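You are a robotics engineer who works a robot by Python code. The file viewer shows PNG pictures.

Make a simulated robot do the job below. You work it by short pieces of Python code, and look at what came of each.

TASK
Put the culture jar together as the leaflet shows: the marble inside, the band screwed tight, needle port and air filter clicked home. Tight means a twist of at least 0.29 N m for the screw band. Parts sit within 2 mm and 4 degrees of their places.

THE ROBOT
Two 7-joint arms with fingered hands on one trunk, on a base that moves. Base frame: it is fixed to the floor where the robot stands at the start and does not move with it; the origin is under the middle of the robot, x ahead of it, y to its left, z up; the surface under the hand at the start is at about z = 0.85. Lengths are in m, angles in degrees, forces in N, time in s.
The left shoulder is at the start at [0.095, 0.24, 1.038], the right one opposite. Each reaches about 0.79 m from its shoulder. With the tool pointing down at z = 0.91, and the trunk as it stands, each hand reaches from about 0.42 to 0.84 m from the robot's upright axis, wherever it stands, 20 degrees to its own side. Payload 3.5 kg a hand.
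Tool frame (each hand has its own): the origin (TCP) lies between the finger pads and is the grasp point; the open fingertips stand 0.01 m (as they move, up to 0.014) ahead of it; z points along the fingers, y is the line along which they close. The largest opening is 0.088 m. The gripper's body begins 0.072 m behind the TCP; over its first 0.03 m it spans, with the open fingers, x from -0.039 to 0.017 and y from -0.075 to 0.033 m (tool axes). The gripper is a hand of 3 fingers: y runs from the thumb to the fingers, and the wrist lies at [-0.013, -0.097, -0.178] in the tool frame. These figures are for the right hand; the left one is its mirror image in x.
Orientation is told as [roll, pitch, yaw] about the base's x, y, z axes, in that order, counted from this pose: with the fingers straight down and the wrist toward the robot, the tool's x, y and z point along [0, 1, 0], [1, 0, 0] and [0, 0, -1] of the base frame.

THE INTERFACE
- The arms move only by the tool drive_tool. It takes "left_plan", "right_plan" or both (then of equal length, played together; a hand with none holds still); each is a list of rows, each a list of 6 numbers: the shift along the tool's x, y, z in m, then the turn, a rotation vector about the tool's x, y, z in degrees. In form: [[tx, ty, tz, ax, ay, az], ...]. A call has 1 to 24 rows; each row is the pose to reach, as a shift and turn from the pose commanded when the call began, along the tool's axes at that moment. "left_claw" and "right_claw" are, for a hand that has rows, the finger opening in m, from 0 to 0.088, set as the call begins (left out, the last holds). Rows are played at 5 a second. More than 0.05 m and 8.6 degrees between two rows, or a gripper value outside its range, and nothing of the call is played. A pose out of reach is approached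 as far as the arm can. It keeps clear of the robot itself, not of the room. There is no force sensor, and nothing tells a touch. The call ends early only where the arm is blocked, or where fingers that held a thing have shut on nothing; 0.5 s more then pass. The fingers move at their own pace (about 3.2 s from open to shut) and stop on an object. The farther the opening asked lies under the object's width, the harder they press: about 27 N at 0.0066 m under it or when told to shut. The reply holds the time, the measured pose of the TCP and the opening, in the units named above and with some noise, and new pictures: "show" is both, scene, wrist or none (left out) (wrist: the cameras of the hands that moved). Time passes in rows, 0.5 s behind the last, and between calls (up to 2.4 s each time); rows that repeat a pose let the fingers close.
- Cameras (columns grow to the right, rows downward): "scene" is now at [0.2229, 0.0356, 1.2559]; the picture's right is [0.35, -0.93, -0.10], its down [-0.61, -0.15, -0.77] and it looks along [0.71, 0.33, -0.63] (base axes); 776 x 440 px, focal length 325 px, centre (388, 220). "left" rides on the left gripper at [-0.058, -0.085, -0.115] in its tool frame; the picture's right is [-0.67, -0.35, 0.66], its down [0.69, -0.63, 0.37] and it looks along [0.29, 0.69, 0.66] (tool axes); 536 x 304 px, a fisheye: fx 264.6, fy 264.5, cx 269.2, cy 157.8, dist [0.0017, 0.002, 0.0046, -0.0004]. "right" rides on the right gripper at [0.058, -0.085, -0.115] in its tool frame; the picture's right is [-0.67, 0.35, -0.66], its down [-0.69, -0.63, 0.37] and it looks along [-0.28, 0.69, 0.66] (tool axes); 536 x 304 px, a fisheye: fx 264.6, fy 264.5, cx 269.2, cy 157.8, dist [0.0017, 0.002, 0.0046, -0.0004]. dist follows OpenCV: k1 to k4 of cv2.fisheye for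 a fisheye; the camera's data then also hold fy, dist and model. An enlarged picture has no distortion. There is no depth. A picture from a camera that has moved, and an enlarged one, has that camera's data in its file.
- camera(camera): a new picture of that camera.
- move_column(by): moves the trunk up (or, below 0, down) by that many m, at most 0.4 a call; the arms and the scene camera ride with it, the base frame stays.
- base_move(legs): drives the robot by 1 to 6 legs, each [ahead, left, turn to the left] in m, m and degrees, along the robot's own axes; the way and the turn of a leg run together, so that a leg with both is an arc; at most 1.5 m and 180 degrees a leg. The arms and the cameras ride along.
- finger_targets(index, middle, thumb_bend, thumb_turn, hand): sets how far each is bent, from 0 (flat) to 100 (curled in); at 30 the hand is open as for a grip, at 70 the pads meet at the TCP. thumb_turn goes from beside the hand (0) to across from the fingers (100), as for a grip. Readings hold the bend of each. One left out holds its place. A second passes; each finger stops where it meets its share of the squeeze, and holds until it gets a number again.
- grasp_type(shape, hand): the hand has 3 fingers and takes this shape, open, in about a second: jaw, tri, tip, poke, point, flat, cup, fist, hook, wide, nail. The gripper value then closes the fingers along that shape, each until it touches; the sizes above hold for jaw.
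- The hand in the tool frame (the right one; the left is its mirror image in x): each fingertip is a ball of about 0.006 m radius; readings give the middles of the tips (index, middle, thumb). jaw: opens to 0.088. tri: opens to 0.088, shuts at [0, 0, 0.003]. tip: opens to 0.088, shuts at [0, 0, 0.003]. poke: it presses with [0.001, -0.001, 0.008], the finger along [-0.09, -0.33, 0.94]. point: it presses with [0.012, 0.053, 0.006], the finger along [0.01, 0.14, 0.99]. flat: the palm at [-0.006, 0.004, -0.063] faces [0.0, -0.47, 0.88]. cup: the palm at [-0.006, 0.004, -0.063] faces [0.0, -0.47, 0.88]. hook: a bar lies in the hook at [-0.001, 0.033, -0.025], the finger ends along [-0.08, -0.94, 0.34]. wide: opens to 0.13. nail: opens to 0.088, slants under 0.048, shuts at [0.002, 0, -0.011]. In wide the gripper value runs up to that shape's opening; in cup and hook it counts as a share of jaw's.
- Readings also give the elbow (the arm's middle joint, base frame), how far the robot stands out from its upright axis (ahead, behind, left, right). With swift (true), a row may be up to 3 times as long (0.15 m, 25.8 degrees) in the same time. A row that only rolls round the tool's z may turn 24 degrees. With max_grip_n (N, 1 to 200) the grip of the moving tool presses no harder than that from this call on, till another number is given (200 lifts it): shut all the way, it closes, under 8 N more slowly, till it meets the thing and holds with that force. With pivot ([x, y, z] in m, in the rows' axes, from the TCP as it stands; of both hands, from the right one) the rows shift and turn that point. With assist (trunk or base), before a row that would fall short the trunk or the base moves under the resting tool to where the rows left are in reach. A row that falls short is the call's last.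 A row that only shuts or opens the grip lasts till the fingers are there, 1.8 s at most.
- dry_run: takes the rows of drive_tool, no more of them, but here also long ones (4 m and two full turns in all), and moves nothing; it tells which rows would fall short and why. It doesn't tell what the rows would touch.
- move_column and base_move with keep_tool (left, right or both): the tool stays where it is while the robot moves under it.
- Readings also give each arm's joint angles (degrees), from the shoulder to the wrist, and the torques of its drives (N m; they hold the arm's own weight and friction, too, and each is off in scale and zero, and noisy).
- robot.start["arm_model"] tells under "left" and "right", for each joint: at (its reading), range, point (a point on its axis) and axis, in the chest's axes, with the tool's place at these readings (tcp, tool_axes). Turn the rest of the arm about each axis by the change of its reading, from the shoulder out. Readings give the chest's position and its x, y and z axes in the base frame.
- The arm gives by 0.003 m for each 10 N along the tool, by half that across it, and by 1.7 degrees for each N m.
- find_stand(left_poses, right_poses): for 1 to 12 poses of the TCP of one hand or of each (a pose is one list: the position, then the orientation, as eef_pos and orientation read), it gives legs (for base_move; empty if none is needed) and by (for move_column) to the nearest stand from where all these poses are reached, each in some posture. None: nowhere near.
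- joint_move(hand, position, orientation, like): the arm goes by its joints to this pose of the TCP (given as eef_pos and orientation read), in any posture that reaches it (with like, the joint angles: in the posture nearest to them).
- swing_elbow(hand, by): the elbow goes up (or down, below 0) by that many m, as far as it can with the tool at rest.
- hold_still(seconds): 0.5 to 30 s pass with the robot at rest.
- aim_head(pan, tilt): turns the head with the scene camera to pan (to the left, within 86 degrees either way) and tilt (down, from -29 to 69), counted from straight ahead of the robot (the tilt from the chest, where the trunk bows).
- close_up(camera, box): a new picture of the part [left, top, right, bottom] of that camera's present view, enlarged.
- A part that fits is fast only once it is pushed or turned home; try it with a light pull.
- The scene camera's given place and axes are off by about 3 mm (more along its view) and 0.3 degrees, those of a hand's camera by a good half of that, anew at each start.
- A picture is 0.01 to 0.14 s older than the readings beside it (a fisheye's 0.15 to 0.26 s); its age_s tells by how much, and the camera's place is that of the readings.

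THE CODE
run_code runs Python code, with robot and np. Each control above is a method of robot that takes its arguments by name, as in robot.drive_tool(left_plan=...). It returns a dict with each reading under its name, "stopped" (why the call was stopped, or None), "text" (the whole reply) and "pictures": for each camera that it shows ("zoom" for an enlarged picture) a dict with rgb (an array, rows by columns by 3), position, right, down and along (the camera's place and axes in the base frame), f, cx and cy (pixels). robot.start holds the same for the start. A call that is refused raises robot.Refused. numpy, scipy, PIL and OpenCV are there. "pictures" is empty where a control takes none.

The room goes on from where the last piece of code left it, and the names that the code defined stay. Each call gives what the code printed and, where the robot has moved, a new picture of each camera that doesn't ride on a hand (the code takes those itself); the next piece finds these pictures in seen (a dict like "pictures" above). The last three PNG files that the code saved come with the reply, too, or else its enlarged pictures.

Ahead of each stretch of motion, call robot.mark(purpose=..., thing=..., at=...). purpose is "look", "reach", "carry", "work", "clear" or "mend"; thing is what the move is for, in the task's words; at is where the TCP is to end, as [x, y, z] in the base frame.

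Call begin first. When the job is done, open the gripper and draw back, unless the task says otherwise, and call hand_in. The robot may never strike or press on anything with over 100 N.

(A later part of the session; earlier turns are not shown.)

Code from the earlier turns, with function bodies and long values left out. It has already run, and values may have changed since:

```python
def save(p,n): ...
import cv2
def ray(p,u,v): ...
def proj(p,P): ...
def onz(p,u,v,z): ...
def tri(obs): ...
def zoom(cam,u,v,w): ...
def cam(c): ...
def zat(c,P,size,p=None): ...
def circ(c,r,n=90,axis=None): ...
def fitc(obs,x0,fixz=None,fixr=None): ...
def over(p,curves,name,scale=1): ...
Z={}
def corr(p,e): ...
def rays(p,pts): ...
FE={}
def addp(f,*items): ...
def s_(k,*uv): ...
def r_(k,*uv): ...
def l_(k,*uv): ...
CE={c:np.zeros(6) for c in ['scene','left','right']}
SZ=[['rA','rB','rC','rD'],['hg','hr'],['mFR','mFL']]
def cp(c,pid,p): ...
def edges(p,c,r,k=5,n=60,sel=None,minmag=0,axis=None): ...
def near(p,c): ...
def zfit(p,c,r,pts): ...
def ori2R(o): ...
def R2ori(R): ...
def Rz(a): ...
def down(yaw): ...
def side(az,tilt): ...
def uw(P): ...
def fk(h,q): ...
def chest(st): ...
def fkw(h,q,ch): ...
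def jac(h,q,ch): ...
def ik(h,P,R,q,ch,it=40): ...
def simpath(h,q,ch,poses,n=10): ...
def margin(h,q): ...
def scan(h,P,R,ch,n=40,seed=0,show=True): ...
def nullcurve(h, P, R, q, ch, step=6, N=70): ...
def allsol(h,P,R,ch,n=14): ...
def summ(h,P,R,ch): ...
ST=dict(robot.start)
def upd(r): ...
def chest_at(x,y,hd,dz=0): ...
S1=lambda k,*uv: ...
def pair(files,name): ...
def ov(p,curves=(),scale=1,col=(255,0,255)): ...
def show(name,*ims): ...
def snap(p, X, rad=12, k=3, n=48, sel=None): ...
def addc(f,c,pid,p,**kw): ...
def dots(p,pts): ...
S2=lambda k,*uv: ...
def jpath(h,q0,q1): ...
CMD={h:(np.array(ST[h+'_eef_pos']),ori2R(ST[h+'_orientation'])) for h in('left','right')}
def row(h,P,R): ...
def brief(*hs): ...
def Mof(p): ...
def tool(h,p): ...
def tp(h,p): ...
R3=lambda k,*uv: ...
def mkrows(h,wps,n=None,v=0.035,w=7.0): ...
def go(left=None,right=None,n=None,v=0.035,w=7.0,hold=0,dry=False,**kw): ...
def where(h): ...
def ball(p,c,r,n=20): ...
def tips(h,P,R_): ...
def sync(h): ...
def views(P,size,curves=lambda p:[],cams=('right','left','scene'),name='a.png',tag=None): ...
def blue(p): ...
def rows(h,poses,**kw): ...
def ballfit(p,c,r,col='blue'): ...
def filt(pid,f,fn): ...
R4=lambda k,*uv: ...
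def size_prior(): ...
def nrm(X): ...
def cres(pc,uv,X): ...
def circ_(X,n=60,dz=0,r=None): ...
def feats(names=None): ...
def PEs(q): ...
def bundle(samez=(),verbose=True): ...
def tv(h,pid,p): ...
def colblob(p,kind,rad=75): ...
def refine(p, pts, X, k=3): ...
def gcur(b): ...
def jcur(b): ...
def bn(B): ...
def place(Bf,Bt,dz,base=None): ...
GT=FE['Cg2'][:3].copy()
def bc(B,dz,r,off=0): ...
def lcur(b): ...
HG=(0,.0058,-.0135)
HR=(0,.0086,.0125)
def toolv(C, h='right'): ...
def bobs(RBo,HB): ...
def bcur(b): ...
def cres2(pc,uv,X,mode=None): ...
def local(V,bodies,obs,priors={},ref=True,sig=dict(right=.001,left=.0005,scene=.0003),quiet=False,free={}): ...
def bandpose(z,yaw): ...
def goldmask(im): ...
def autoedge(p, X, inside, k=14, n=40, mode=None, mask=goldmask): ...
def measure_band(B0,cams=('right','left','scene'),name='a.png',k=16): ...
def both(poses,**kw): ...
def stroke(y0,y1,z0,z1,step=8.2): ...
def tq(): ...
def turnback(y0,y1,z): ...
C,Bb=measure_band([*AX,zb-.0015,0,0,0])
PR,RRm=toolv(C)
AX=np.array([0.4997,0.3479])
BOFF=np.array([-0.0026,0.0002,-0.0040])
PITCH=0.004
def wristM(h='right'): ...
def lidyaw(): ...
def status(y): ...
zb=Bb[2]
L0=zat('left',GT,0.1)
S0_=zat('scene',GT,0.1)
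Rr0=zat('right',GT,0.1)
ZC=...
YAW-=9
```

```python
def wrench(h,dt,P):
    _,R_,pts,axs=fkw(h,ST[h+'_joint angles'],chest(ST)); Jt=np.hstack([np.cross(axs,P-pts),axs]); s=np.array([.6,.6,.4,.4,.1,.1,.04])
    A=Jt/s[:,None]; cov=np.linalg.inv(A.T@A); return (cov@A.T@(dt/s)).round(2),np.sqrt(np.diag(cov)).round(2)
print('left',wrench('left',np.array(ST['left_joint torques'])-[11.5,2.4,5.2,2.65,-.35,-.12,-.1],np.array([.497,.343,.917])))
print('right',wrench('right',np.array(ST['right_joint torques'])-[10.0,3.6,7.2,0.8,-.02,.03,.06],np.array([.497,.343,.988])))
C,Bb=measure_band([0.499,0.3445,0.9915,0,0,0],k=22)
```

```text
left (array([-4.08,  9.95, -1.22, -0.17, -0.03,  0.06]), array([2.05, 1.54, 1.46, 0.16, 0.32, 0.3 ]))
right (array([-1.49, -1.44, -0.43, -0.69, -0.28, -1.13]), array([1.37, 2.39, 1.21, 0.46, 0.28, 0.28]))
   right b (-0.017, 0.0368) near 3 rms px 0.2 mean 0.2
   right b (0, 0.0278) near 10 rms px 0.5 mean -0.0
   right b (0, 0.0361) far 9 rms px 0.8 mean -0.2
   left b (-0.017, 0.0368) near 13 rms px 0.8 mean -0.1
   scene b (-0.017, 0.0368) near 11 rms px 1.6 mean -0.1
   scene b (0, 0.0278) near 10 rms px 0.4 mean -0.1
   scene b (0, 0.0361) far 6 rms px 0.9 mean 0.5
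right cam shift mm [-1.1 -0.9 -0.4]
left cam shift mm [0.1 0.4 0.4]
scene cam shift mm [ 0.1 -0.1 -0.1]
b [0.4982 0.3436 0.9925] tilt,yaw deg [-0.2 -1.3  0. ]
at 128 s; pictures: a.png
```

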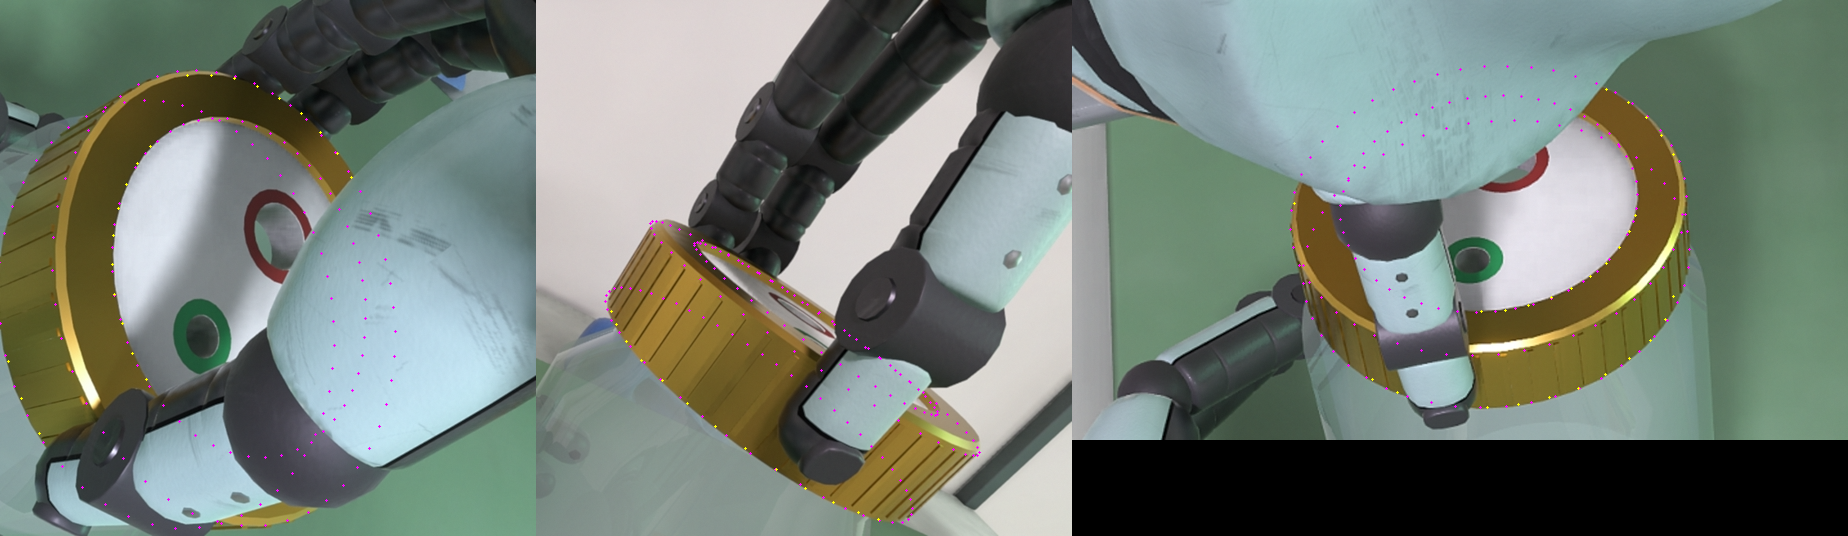

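```python
P0,R_=CMD['right']
robot.mark(purpose='clear',thing='screw band',at=(P0+[0,0,.035]).round(3).tolist())
rows('right',[(P0+[0,0,.002],down(YAW+3))],right_claw=0.088)
rows('right',[(P0+[0,0,z],down(YAW+3)) for z in (.008,.02,.032)]); brief('left')
PT=FE['ptop'].copy(); RP=down(40)
PP=np.array([PT[0],PT[1],0.8860])-RP@[-0.0022,0,0]
robot.mark(purpose='reach',thing='needle port',at=PP.round(3).tolist())
go(right=[(P0+[0.03,-0.08,0.04],down(22)),(PP+[-0.01,0.03,0.085],RP),(PP+[0,0,0.02],RP)],right_claw=0.032,hold=1); brief('right','left')
pr,PR,RRm=where('right');where('left')
V=views(PT+[0.005,-.015,.003],0.11,lambda p:[ball(p,t,.006) for t in tips('right',PR,RRm)]+feats(['ptop','ftop','rA','rD']),tag='24')
Vj=views(GT,0.10,lambda p:[],cams=('left','scene'),name='b.png',tag='24j')
```

```text
left [0.4967, 0.352, 0.9178] [-75.0, -0.2, 37.1] w 0.0764 q [64.2, 36.1, -83.1, 107.7, 141.2, 47.4, -16.6] tq [11.56, 4.01, 5.23, 2.43, -0.19, 0.23, -0.05] elbow [0.344 0.568] 1.0261 tips [[-0.005, 0.0418, 0.0042], [0.0099, 0.0415, 0.0042], [-0.0007, -0.0436, 0.0035]] bend [37.0, 37.0, 35.0, 98.0]
t 130.4 chest [0.0531, 0.1978, 1.1559]
["right joints allow a turn about the tool's z of: [0.0, 0.0]"]
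right [0.6107, 0.0067, 0.908] [-0.1, -0.2, 39.9] w 0.0311 q [12.9, 117.4, -40.6, 119.5, 78.2, -14.0, 36.4] tq [3.45, 11.84, 5.49, -1.23, -0.07, 0.12, 0.07] elbow [ 0.288 -0.318] 1.2756 tips [[0.005, 0.0219, 0.0029], [-0.0088, 0.0219, 0.003], [0.0008, -0.0233, 0.0028]] bend [56.0, 56.0, 56.0, 100.0]
left [0.4968, 0.3515, 0.9178] [-75.0, -0.1, 37.1] w 0.0766 q [64.2, 36.1, -83.1, 107.5, 141.2, 47.1, -16.4] tq [11.67, 2.65, 5.19, 2.06, -0.25, 0.15, -0.1] elbow [0.344 0.571] 1.026 tips [[-0.005, 0.0418, 0.0042], [0.0088, 0.0417, 0.0045], [0.0002, -0.0427, 0.0031]] bend [37.0, 37.0, 35.0, 98.0]
t 134.3 chest [0.0517, 0.1961, 1.1564]
right cam-derived [0.6108 0.0073 0.9084] [-0.09 -0.22 39.94] minus cmd mm [-0.4  1.1  2.4] deg [ 0.07 -0.23 -0.06]
left cam-derived [0.497  0.3513 0.9175] [-7.506e+01  3.000e-02  3.706e+01] minus cmd mm [-0.2  0.5 -1. ] deg [-0.07 -0.01  0.16]
at 134 s; pictures: scene, a.png, b.png
```

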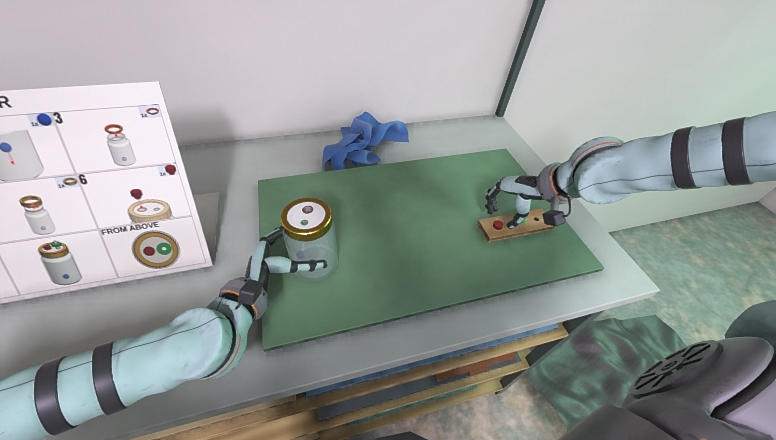

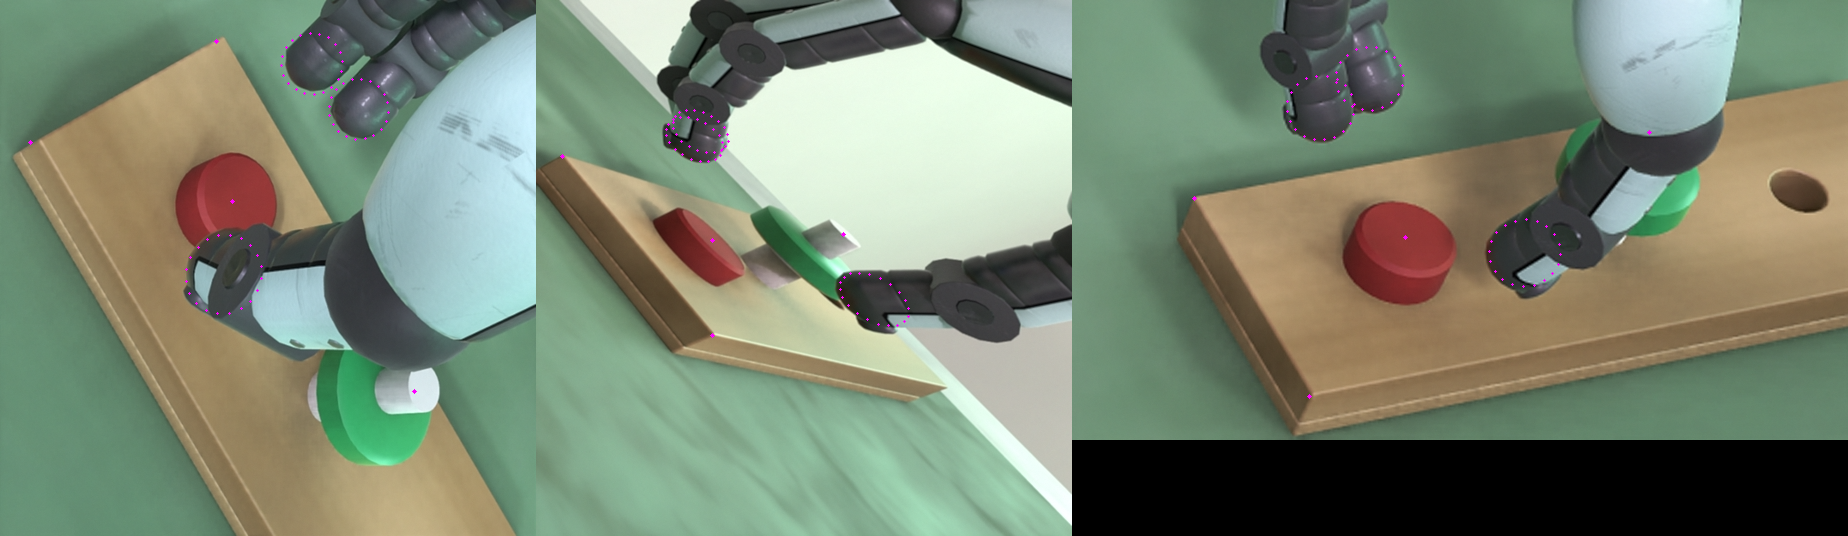

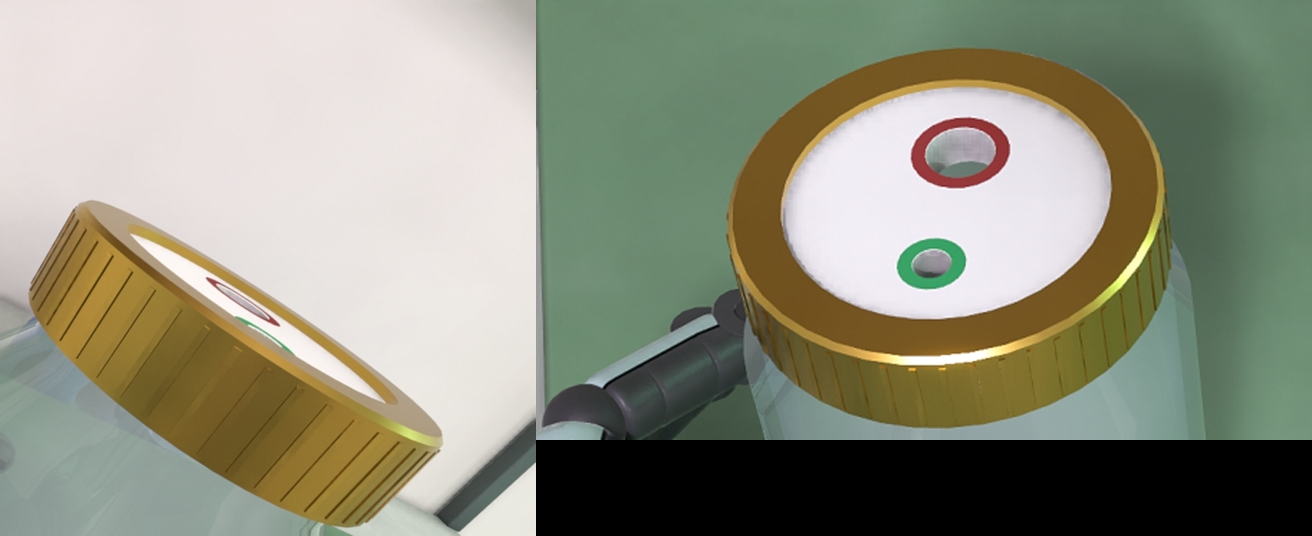

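```python
r=upd(robot.swing_elbow(hand='right',by=-0.19)); brief('right')
pr,PR,RRm=where('right')
V=views(PT+[0.005,-.015,.003],0.11,lambda p:[ball(p,t,.006) for t in tips('right',PR,RRm)]+feats(['ptop','ftop','rA','rD']),tag='25')
Cj,Bb=measure_band([0.499,0.347,0.9915,0,0,0],cams=('left','scene'),name='b.png'); print(lidyaw())
```

```text
right [0.6109, 0.007, 0.9069] [-0.2, -0.2, 40.0] w 0.0311 q [110.3, 116.8, -133.7, 119.8, 79.2, -25.5, 29.6] tq [2.5, -1.67, 6.64, -0.11, 0.02, 0.19, 0.02] elbow [ 0.271 -0.336] 1.2358 tips [[0.005, 0.0219, 0.0029], [-0.0088, 0.0219, 0.003], [0.0008, -0.0233, 0.0028]] bend [56.0, 56.0, 56.0, 100.0]
t 136.7 chest [0.0518, 0.196, 1.1563]
right cam-derived [0.6116 0.0056 0.9068] [-0.13 -0.17 39.94] minus cmd mm [ 0.5 -0.7  0.8] deg [ 0.01 -0.22 -0.06]
   left b (-0.017, 0.0368) near 14 rms px 0.6 mean -0.0
   scene b (-0.017, 0.0368) near 15 rms px 0.9 mean 0.3
   scene b (0, 0.0278) near 16 rms px 0.6 mean -0.2
   scene b (0, 0.0361) far 18 rms px 0.5 mean 0.2
left cam shift mm [-0.  -0.1  0.3]
scene cam shift mm [ 0.   0.  -0.1]
b [0.4995 0.3471 0.9909] tilt,yaw deg [-0.3  -0.07  0.  ]

(1.9, array([0.4981, 0.3472]))
at 137 s; pictures: scene, a.png, b.png
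```

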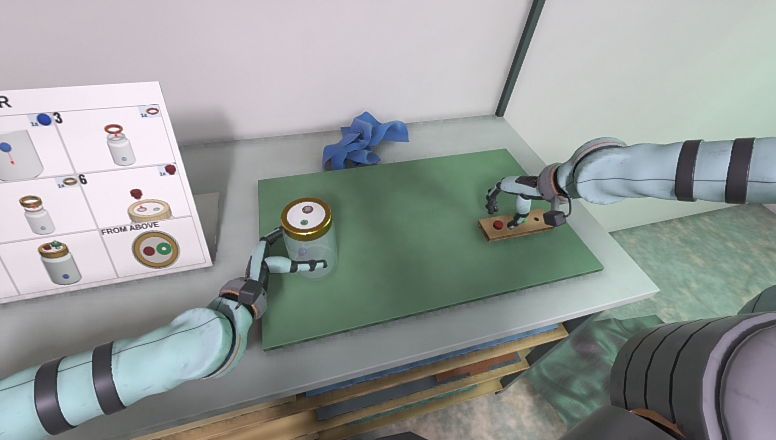

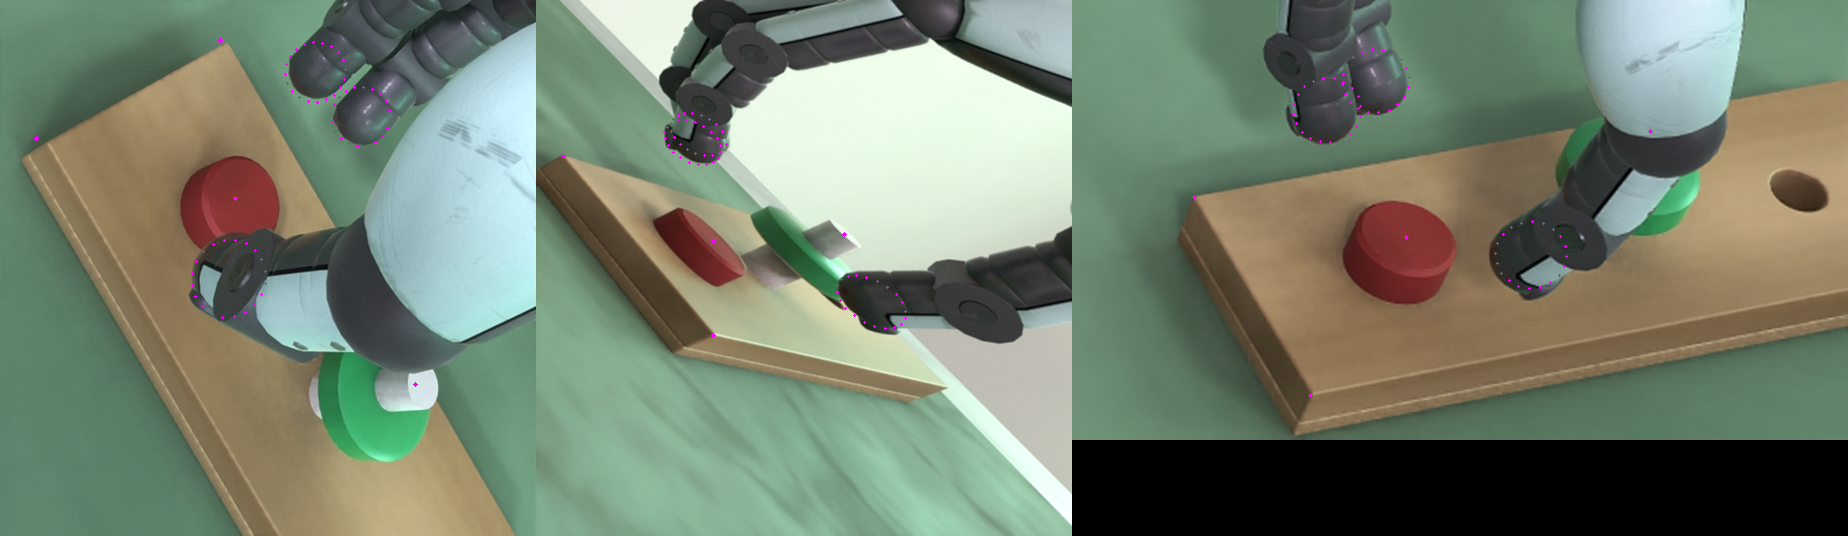

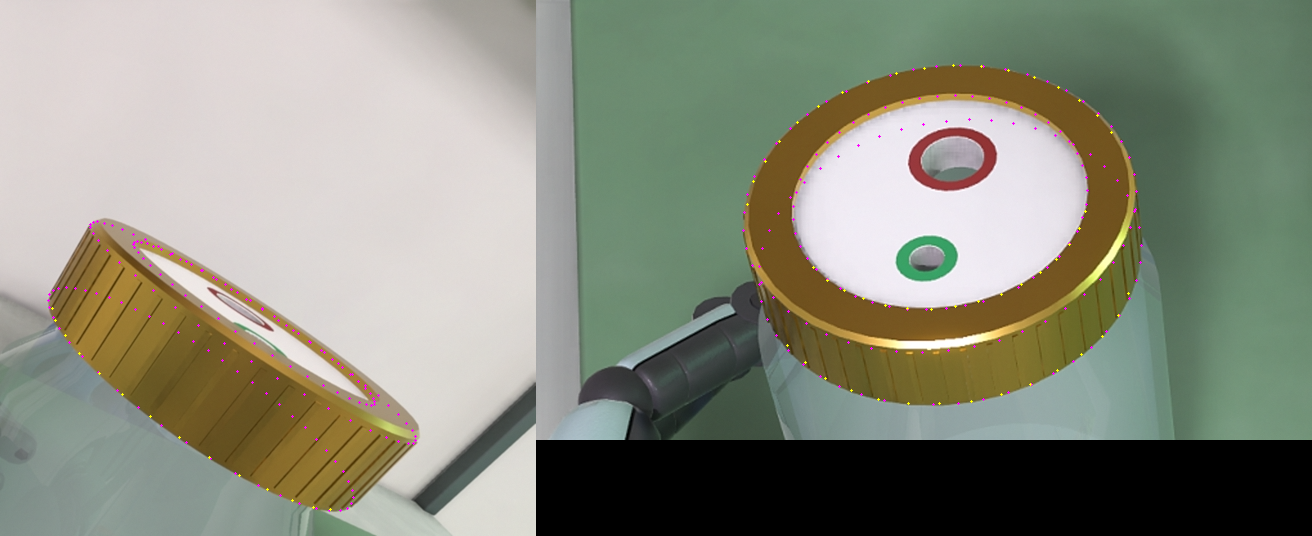

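```python
RI_=down(92); HRP=np.array([.511,.3476,.9895])
FT=FE['ftop'].copy()
seq=[(PP,RP),(PP+[0,0,.06],RP),(np.array([.57,.17,1.02]),down(68)),(HRP+[0,0,.04],RI_),(HRP+[0,0,.005],RI_),(HRP+[0,0,.04],RI_),(np.array([.57,.17,1.02]),down(68)),(FT+[0,0,.05],RP),(FT-[0,0,.01],RP),(FT+[0,0,.05],RP),(np.array([.57,.17,1.04]),down(68)),(HRP+[-.026,0,.05],RI_),(HRP+[-.026,0,.01],RI_)]
print(robot.dry_run(right_plan=[row('right',*s) for s in seq])['text'])
_=simpath('right',ST['right_joint angles'],chest(ST),seq[:5])
R5=lambda k,*uv:('right','r25',Z[k],uv)
addp('rA',R5('25r',227,44),('scene','s25',Z['25s'],(123,198)),('left','l25',Z['25l'],(27,156)))
addp('rD',R5('25r',41,148),('scene','s25',Z['25s'],(239,395)),('left','l25',Z['25l'],(177,333)))
addp('ftop',R5('25r',423.5,388),('left','l25',Z['25l'],(309.5,233)));addp('rC',('left','l25',Z['25l'],(410,388)))
bundle(SZ,verbose=False)
V={c:cp(c,c[0]+'25',Z['25'+c[0]]) for c in('right','left','scene')}
def redmask(im):
    h=cv2.cvtColor(im,cv2.COLOR_RGB2HSV); return ((h[...,0]<7)|(h[...,0]>170))&(h[...,1]>110)
Bp=np.array([*PT,0,0,0]); obs=[]
for c in V:
    a=autoedge(V[c],bc(Bp,-.009,.0095),True,10,mode='near',mask=redmask,n=30)
    if c=='right': a=a[a[:,1]<232]
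    obs.append((c,'p',('H','R'),a,'near'))
    a=autoedge(V[c],bc(Bp,0,.0087),True,10,mode='far',mask=redmask,n=30)
    if c=='right': a=a[a[:,1]<225]
    obs.append((c,'p',(0,'Rt'),a,'far'))
C,B=local(V,dict(p=Bp),obs,priors=dict(p=[.01,.01,.01,.005,.005,1]),free=dict(H=-.009,R=.0095,Rt=.0087),sig=dict(right=.0002,left=.0002,scene=.0002),ref=False)
PR,RRm=toolv(C); print(PR,PR-CMD['right'][0],FE['rA'],FE['ftop'],CE['right'])
def pcur(b): return [circ_(bc(b,*a),30) for a in[(0,B['Rt']),(B['H'],B['R'])]]
show('a.png',*[ov(C[c],pcur(B['p'])+[ball(C[c],t,.006) for t in tips('right',PR,RRm)]) for c in C])
```

```text
every row is in reach
right fingertips at the last pose, as now bent (base frame): [[0.478, 0.371, 0.998], [0.492, 0.371, 0.998], [0.485, 0.326, 0.998]]
[0.611 0.006 0.886] [ 0.  0. 40.] q [ 109.  112. -137.  118.   70.  -20.   37.] err 0.000 elbow uwz [ 0.289 -0.335] 1.24
[0.611 0.006 0.946] [ 0.  0. 40.] q [ 113.  121. -128.  121.   91.  -36.   24.] err 0.000 elbow uwz [ 0.25  -0.343] 1.23
[0.57 0.17 1.02] [ 0.  0. 68.] q [ 122.  100. -119.  123.  111.  -42.   15.] err 0.000 elbow uwz [ 0.347 -0.303] 1.28
[0.511 0.348 1.03 ] [ 0.  0. 92.] q [ 118.   68. -108.  111.  124.  -37.    4.] err 0.000 elbow uwz [ 0.461 -0.178] 1.3
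[0.511 0.348 0.994] [ 0.  0. 92.] q [ 115.   66. -110.  111.  117.  -32.    5.] err 0.000 elbow uwz [ 0.47  -0.172] 1.29
  big ('l3', 'Crim') 2.1
  big ('r25', 'rD') 4.4
   right p ('H', 'R') near 7 rms px 0.5 mean -0.3
   right p (0, 'Rt') far 11 rms px 0.4 mean -0.2
   left p ('H', 'R') near 13 rms px 0.2 mean -0.1
   left p (0, 'Rt') far 14 rms px 0.5 mean -0.1
   scene p ('H', 'R') near 13 rms px 0.4 mean 0.3
   scene p (0, 'Rt') far 13 rms px 0.3 mean 0.3
right cam shift mm [-0.1 -0.   0. ]
left cam shift mm [ 0.  0. -0.]
scene cam shift mm [ 0.  0. -0.]
p [0.6129 0.0046 0.8844] tilt,yaw deg [ 0.01  0.01 -0.  ]
{'H': -0.0081, 'R': 0.0093, 'Rt': 0.0093}
[0.61116294 0.00677997 0.90607481] [-2.41947576e-05  4.93669148e-04  7.48138743e-05] [0.62654008 0.04023247 0.87567289] [ 0.62702202 -0.03769207  0.90433043] [ 0.00225914 -0.00107528  0.00305171 -0.00105936  0.00113456  0.00205439]
at 137 s; pictures: scene, a.png
```

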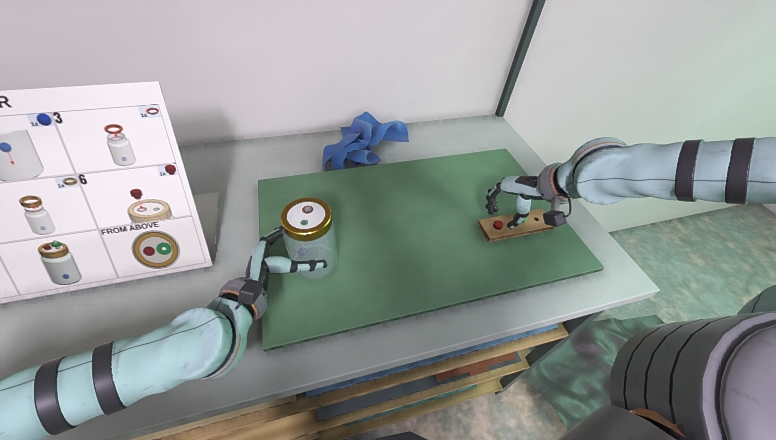

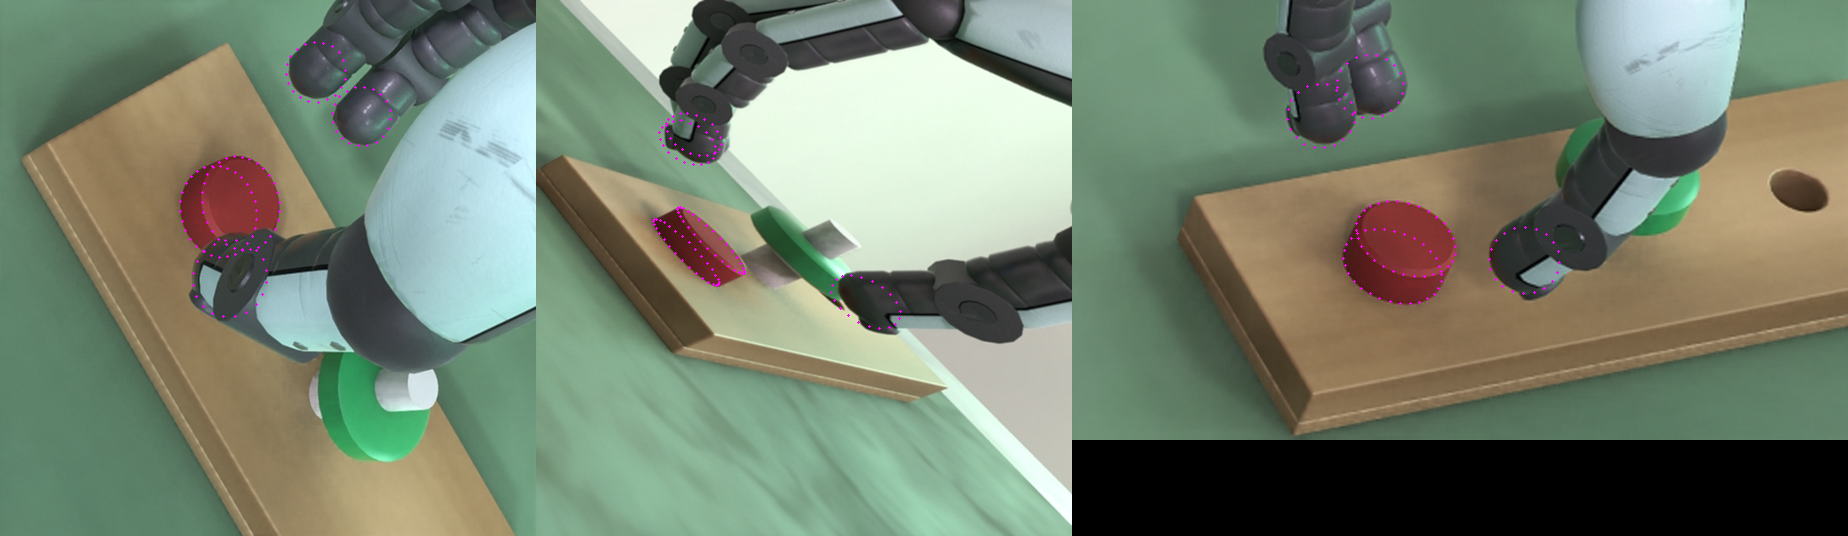

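```python
BP=B['p'].copy()
CMD['right']=(PR+[-0.0003,-0.0006,0.0005],RP)
PP=np.array([BP[0],BP[1],0.8850])-RP@[-0.0020,0,0]
robot.mark(purpose='reach',thing='needle port',at=PP.round(3).tolist())
go(right=[(PP,RP)],n=4,right_claw=0.028); brief('right')
rows('right',[(PP,RP)],right_claw=0.0,max_grip_n=6); brief('right')
pr,PR,RRm=where('right')
V=views(BP[:3],0.06,lambda p:[ball(p,t,.006) for t in tips('right',PR,RRm)]+pcur(BP),tag='26')
```

```text
["right joints allow a turn about the tool's z of: [0.0, 0.0]"]
right [0.6119, 0.0075, 0.8878] [-0.1, -0.2, 40.0] w 0.0277 q [108.0, 113.1, -136.5, 118.3, 69.7, -19.6, 36.6] tq [3.04, -0.33, 6.11, 0.3, -0.12, 0.1, 0.07] elbow [ 0.285 -0.332] 1.2429 tips [[0.0042, 0.0204, 0.0029], [-0.0093, 0.0195, 0.0029], [-0.0002, -0.0206, 0.0034]] bend [58.0, 58.0, 58.0, 100.0]
t 137.8 chest [0.0518, 0.196, 1.1563]
right [0.6118, 0.0074, 0.8881] [-0.2, -0.2, 40.0] w 0.0122 q [108.1, 113.2, -136.5, 118.3, 69.7, -19.7, 36.6] tq [3.41, -0.29, 5.96, -0.01, -0.03, 0.09, 0.07] elbow [ 0.288 -0.333] 1.2417 tips [[0.0057, 0.0129, 0.003], [-0.0097, 0.0131, 0.004], [0.001, -0.0122, 0.0024]] bend [65.0, 63.0, 65.0, 100.0]
t 139.2 chest [0.0517, 0.196, 1.1563]
right cam-derived [0.611  0.0064 0.8861] [-0.1  -0.15 39.9 ] minus cmd mm [-0.7  0.2  1.1] deg [ 0.02 -0.18 -0.1 ]
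at 139 s; pictures: scene, a.png
```

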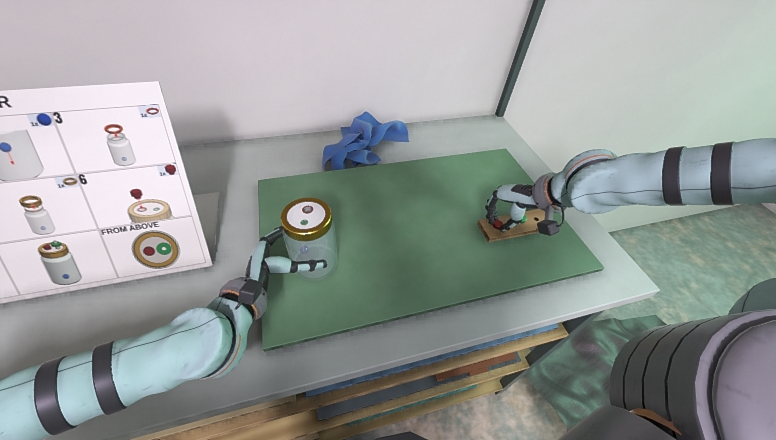

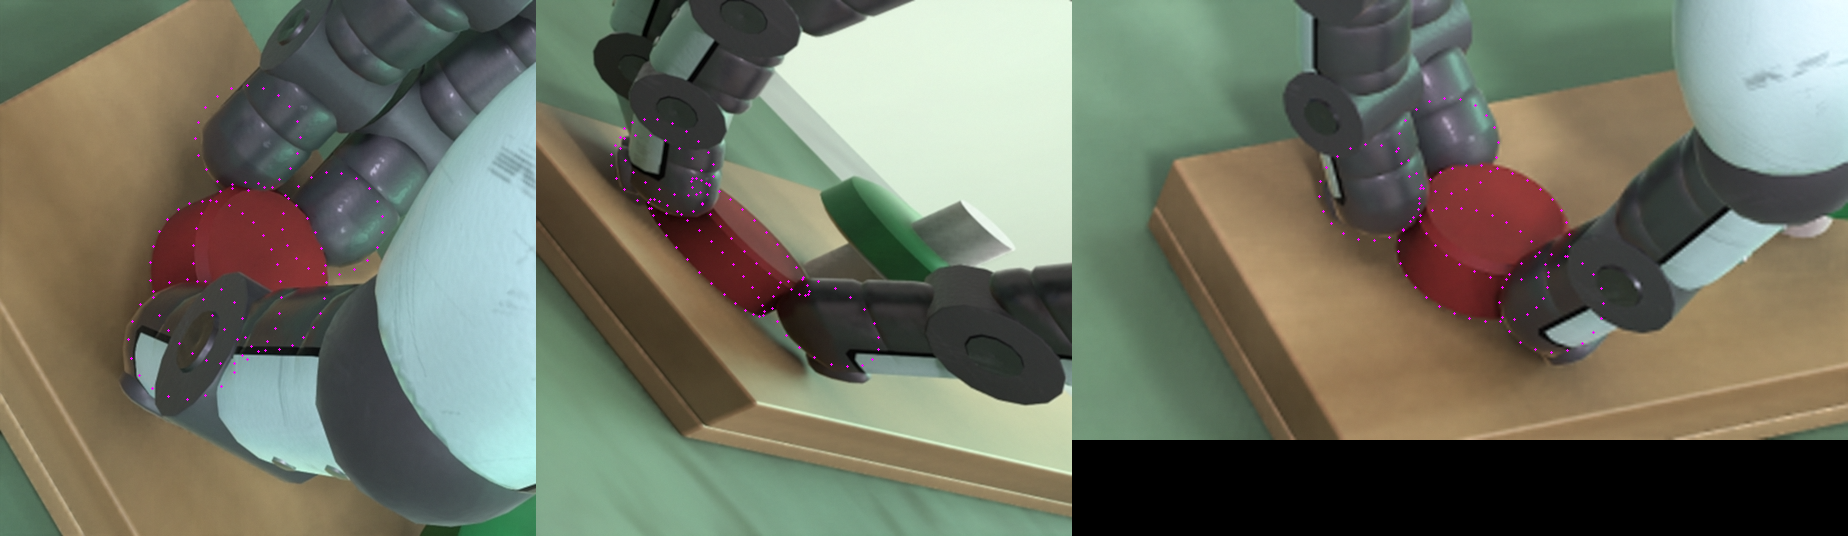

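```python
b0=colblob(cam('right'),'red',40)
robot.mark(purpose='carry',thing='needle port',at=(HRP+[0,0,.01]).round(3).tolist())
rows('right',[(PP+[0,0,z],RP) for z in (.002,.005,.009,.014,.018)]); b1=colblob(cam('right'),'red',40); print(b0,b1); brief('right')
pr,PR,RRm=where('right')
V=views(BP[:3]+[0,0,.012],0.06,lambda p:[],tag='27')
```

```text
(428, array([249.8, 207.7])) (427, array([248.6, 206.4]))
right [0.6112, 0.006, 0.905] [-0.2, -0.2, 40.0] w 0.0117 q [98.2, 115.3, -123.2, 120.0, 77.7, -22.9, 31.3] tq [3.48, 1.73, 5.95, -0.08, 0.02, 0.19, 0.01] elbow [ 0.273 -0.334] 1.2434 tips [[0.0057, 0.0129, 0.003], [-0.0097, 0.0131, 0.004], [0.001, -0.0122, 0.0024]] bend [65.0, 63.0, 65.0, 100.0]
t 140.6 chest [0.0516, 0.1959, 1.1569]
right cam-derived [0.6106 0.0069 0.905 ] [-1.000e-02 -1.500e-01  3.995e+01] minus cmd mm [-1.   0.7  2. ] deg [ 0.09 -0.12 -0.05]
at 141 s; pictures: scene, a.png
```

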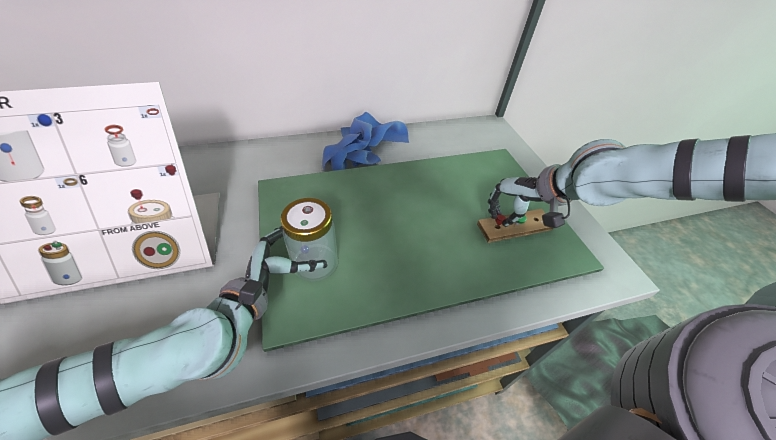

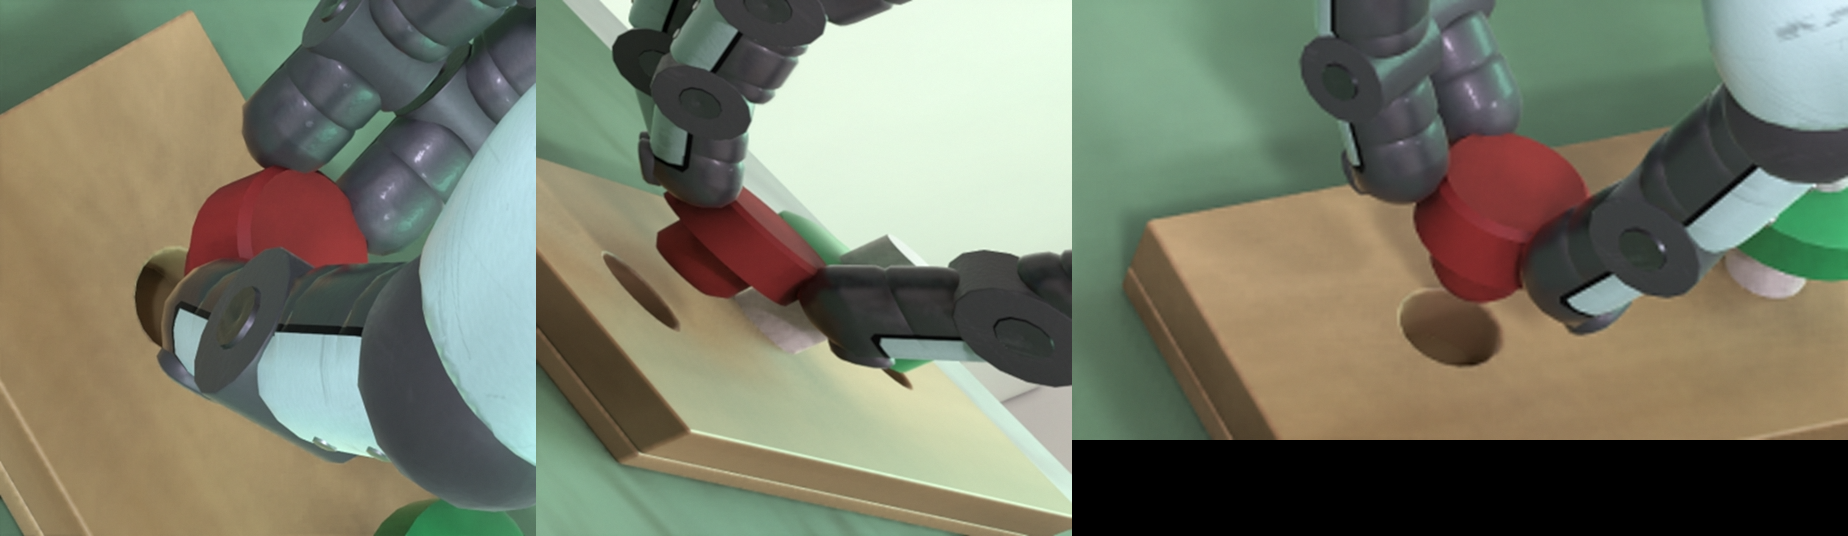

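```python
T=np.array([.5115,.3476,1.013])-RI_@[-0.002,0,0]
go(right=[(PP+[-.002,0.006,0.065],RP),(np.array([0.57,0.16,1.02]),down(66)),(T+[0.008,-0.025,0.018],down(89)),(T,RI_)],hold=2); brief('right')
pr,PR,RRm=where('right'); print(colblob(pr,'red',25))
V=views(np.array([.506,.3476,0.998]),0.06,lambda p:[],tag='28')
```

```text
["right joints allow a turn about the tool's z of: [150.0, -80.0]"]
right [0.51, 0.3471, 1.0129] [0.1, 0.2, 91.8] w 0.0119 q [108.8, 69.1, -98.6, 112.7, 115.3, -41.6, 11.2] tq [9.93, 3.31, 7.14, -1.1, -0.08, 0.22, 0.09] elbow [ 0.47  -0.187] 1.2679 tips [[0.0057, 0.0129, 0.003], [-0.0085, 0.0129, 0.004], [0.0014, -0.013, 0.003]] bend [65.0, 64.0, 65.0, 100.0]
t 144.2 chest [0.0534, 0.1975, 1.1555]
right cam-derived [0.5087 0.3477 1.0134] [ 0.11  0.2  91.77] minus cmd mm [-0.8  0.1  0.4] deg [-0.2   0.11 -0.23]
(433, array([248.3, 206.3]))
at 144 s; pictures: scene, a.png
```

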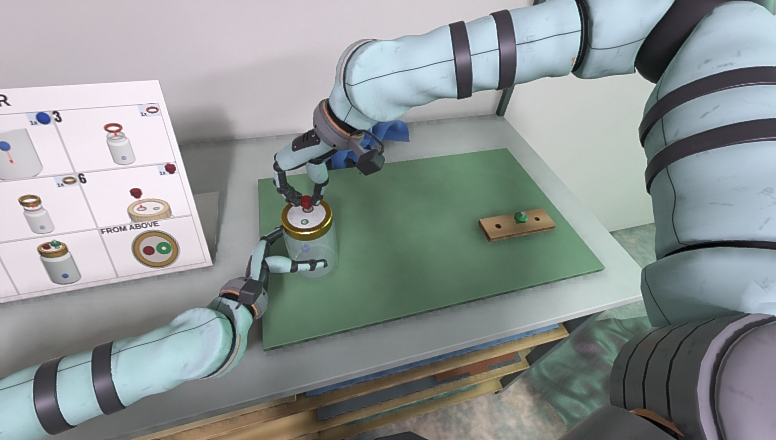

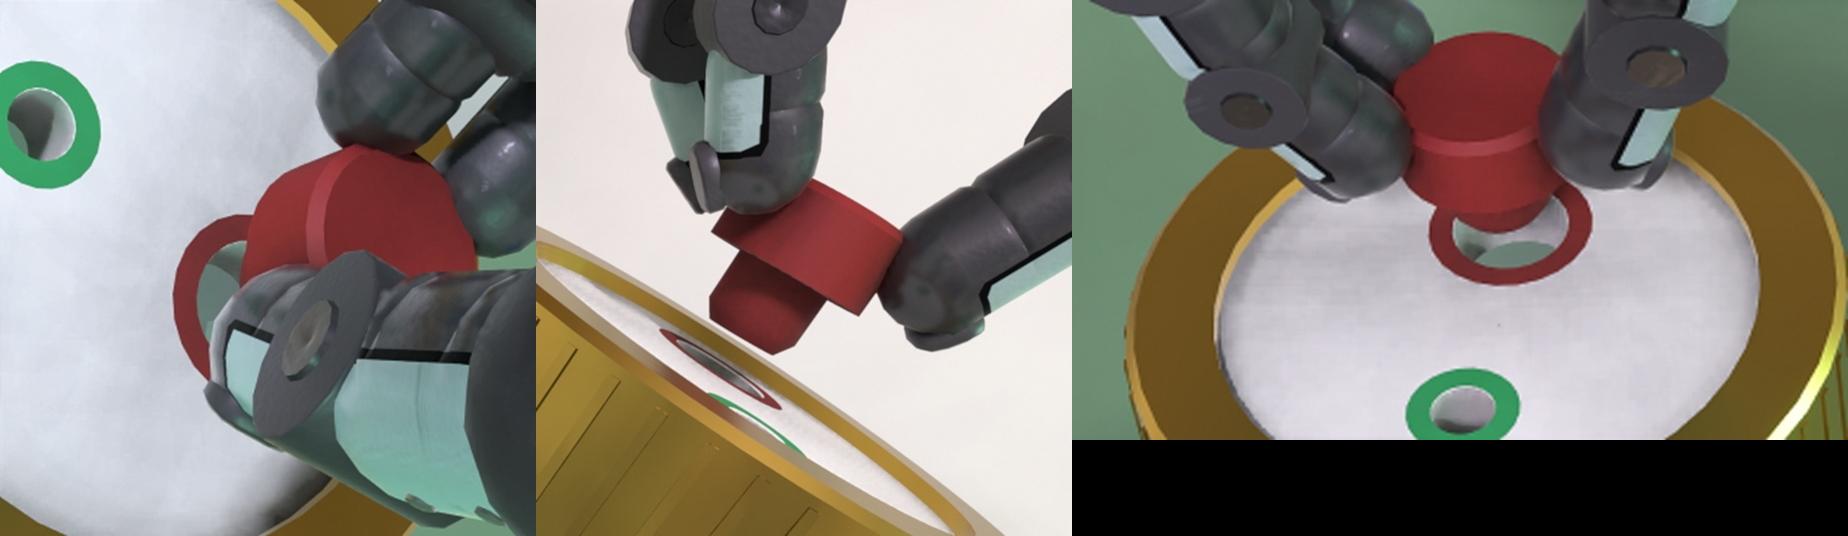

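```python
def greenmask(im):
    h=cv2.cvtColor(im,cv2.COLOR_RGB2HSV); return (h[...,0]>62)&(h[...,0]<86)&(h[...,1]>125)
obs=[('left','p',(0,.0093),[(178,231),(210,251),(250,274),(290,297),(321,314)]),
('left','p',(0,.0093),[(180,224),(186,214),(327,309),(338,293)],'side'),
('left','p',(-.003,'Rs'),[(178,289),(190,270),(201,253),(268,335),(278,319),(288,304)],'side'),
('left','p',('L','Rtip'),[(176,319),(205,337),(235,353)]),
('left','p',('Ht','Rt'),[(280,181),(310,195),(340,212),(358,225)],'near'),
('scene','p',('Ht','Rt'),[(360,133),(390,141),(420,140),(450,132)],'near'),
('scene','p',('Ht','Rt'),[(370,42),(415,32),(460,38)],'far'),
('scene','p',(0,.0093),[(345,194),(380,210),(420,213),(460,203),(485,186)],'near'),
('scene','p',(-.0055,'Rs'),[(395,226),(425,233),(455,224)],'near'),
('right','p',('Ht','Rt'),[(325,220),(330,185),(347,160),(326,250)],'near'),
('right','p',('Ht','Rt'),[(425,160),(450,186),(470,230),(477,265)],'far'),
('right','p',(0,.0093),[(241,275),(245,235),(257,202)],'near'),
('right','l',HG,[(35,61),(80,79),(101,130),(85,172),(45,189),(8,172)]),
('right','l',HR,[(173,297),(185,248),(215,220),(245,214),(185,348),(205,376)]),
('scene','l',HR,[(357,238),(380,272),(432,286),(490,267),(521,222),(508,193)]),
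('scene','l',HG,[(334,412),(355,380),(395,368),(432,378),(448,405)]),
('left','l',HR,[(125,330),(245,408)],'side'),
('left','l',HR,[(150,356),(185,380),(220,401)],'near'),('left','l',HR,[(155,339),(190,360),(225,385)],'far')]
C,B=local(V,dict(p=[.5115,.3476,1.002,0,0],l=[.4992,.3471,.9892,0,0,.03]),obs,priors=dict(l=[.002,.002,.002,.005,.005,.1]),free=dict(Rs=.0058,L=-.0072,Rtip=.004,Ht=.009,Rt=.0085))
PD_=B.copy()
def pcur(b): return [circ_(bc(b,*a),30) for a in[(0,.0093),(PD_['Ht'],PD_['Rt']),(PD_['L'],PD_['Rtip'])]]
PR,RRm=toolv(C); print(PR,PR-CMD['right'][0]); print('hole',bc(B['l'],*HR)[:3],'tip',bc(B['p'],B['L'],.004)[:3], 'port in tool',RRm.T@(B['p'][:3]-PR))
show('a.png',*[ov(C[c],pcur(B['p'])+lcur(B['l'])[4:]+[circ_(bc(B['l'],0,.0062,.0125),30)]+[ball(C[c],t,.006) for t in tips('right',PR,RRm)]) for c in C])
```

```text
left p (0, 0.0093) None 5 rms px 2.0 mean -1.3
   left p (0, 0.0093) side 4 rms px 1.1 mean 1.0
   left p (-0.003, 'Rs') side 6 rms px 0.5 mean -0.3
   left p ('L', 'Rtip') None 3 rms px 0.3 mean 0.3
   left p ('Ht', 'Rt') near 4 rms px 0.7 mean 0.7
   scene p ('Ht', 'Rt') near 4 rms px 2.0 mean -0.4
   scene p ('Ht', 'Rt') far 3 rms px 0.2 mean 0.2
   scene p (0, 0.0093) near 5 rms px 0.3 mean -0.0
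   scene p (-0.0055, 'Rs') near 3 rms px 3.4 mean 2.6
   right p ('Ht', 'Rt') near 4 rms px 1.2 mean -0.3
   right p ('Ht', 'Rt') far 4 rms px 1.5 mean 0.4
   right p (0, 0.0093) near 3 rms px 3.4 mean 1.7
   right l (0, 0.0058, -0.0135) None 6 rms px 1.0 mean -0.7
   right l (0, 0.0086, 0.0125) None 6 rms px 0.5 mean -0.1
   scene l (0, 0.0086, 0.0125) None 6 rms px 0.8 mean -0.8
   scene l (0, 0.0058, -0.0135) None 5 rms px 0.3 mean -0.1
   left l (0, 0.0086, 0.0125) side 2 rms px 2.6 mean -1.9
   left l (0, 0.0086, 0.0125) near 3 rms px 0.8 mean 0.8
   left l (0, 0.0086, 0.0125) far 3 rms px 0.7 mean 0.6
right cam shift mm [ 0.4 -0.1 -1.1]
left cam shift mm [-0.  -0.1  0.1]
scene cam shift mm [-0.  0.  0.]
p [0.511  0.3482 1.0017] tilt,yaw deg [4.5  1.95 0.  ]
l [0.4991 0.3473 0.9899] tilt,yaw deg [-0.29  0.19  1.66]
{'Rs': 0.0057, 'L': -0.0077, 'Rtip': 0.0041, 'Ht': 0.0093, 'Rt': 0.0087}
[0.50913418 0.34759805 1.01233415] [-3.67039207e-04  6.78508111e-05 -6.65850385e-04]
hole [0.51157641 0.34763563 0.98999992] tip [0.51039665 0.34793108 0.99405184] port in tool [-0.00190311  0.00057096  0.01061015]
at 144 s; pictures: a.png
```

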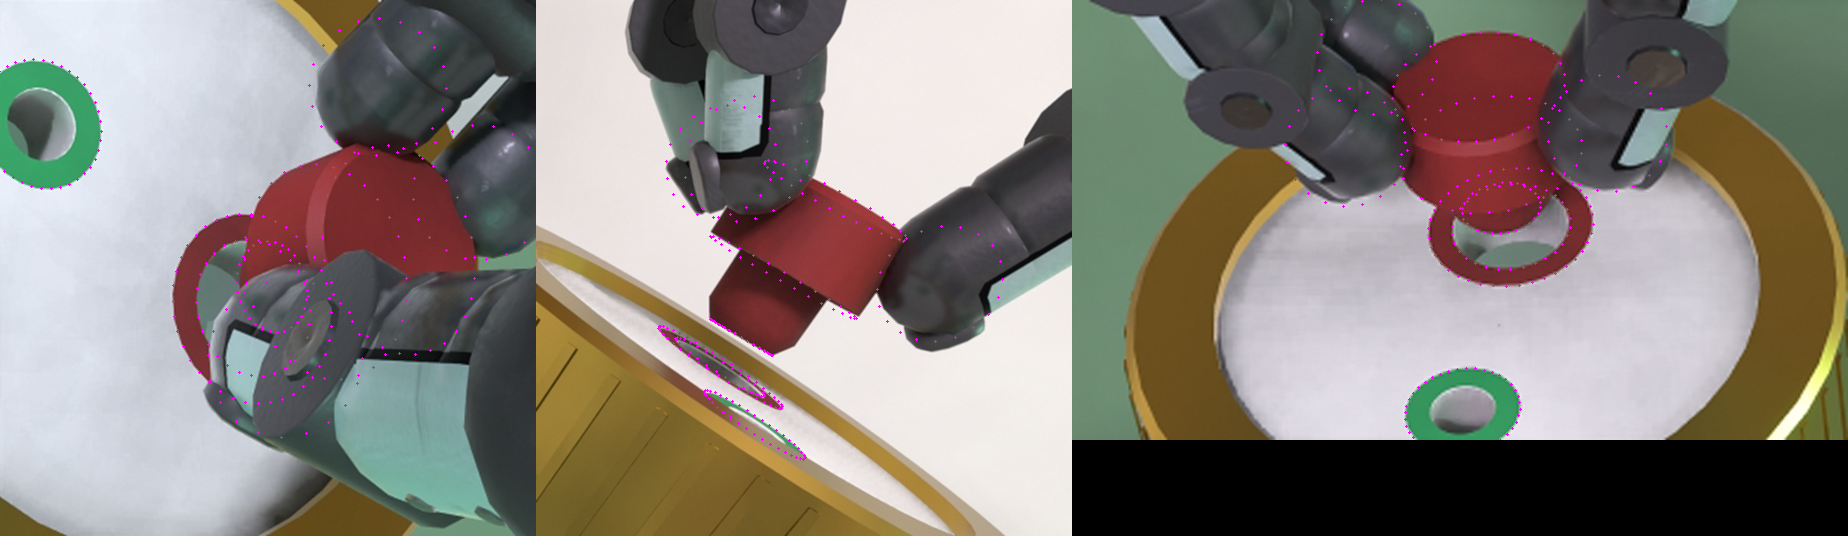

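```python
CMD['right']=(PR.copy(),RI_); BLid=B['l'].copy(); Bp=B['p'].copy()
Bt=np.r_[bc(Bp,B['L'],.004)[:3],Bp[3:5]*0.75,0]; BH=np.r_[bc(BLid,*HR)[:3],0,0,0]
base=CMD['right']
ps=[place(Bt,BH,dz,base) for dz in (0.003,0.001,-0.001,-0.003,-0.005,-0.006)]
robot.mark(purpose='carry',thing='needle port',at=ps[-1][0].round(3).tolist())
rows('right',ps); brief('right'); where('right')
V=views(np.array([.506,.3476,0.995]),0.06,lambda p:[],tag='29')
```

```text
right [0.5083, 0.3481, 1.004] [-3.7, -1.3, 92.3] w 0.0119 q [108.7, 69.5, -100.1, 115.7, 105.2, -37.9, 15.8] tq [9.46, 2.53, 7.16, -1.44, -0.07, 0.18, 0.05] elbow [ 0.467 -0.189] 1.2683 tips [[0.0057, 0.0129, 0.003], [-0.0092, 0.0126, 0.0031], [0.0014, -0.013, 0.003]] bend [65.0, 64.0, 65.0, 100.0]
t 145.7 chest [0.0533, 0.1976, 1.1555]
right cam-derived [0.5091 0.347  1.0057] [-3.68 -1.19 92.22] minus cmd mm [-0.1  0.2  3.6] deg [-0.14 -0.27  0.18]
at 146 s; pictures: scene, a.png
```

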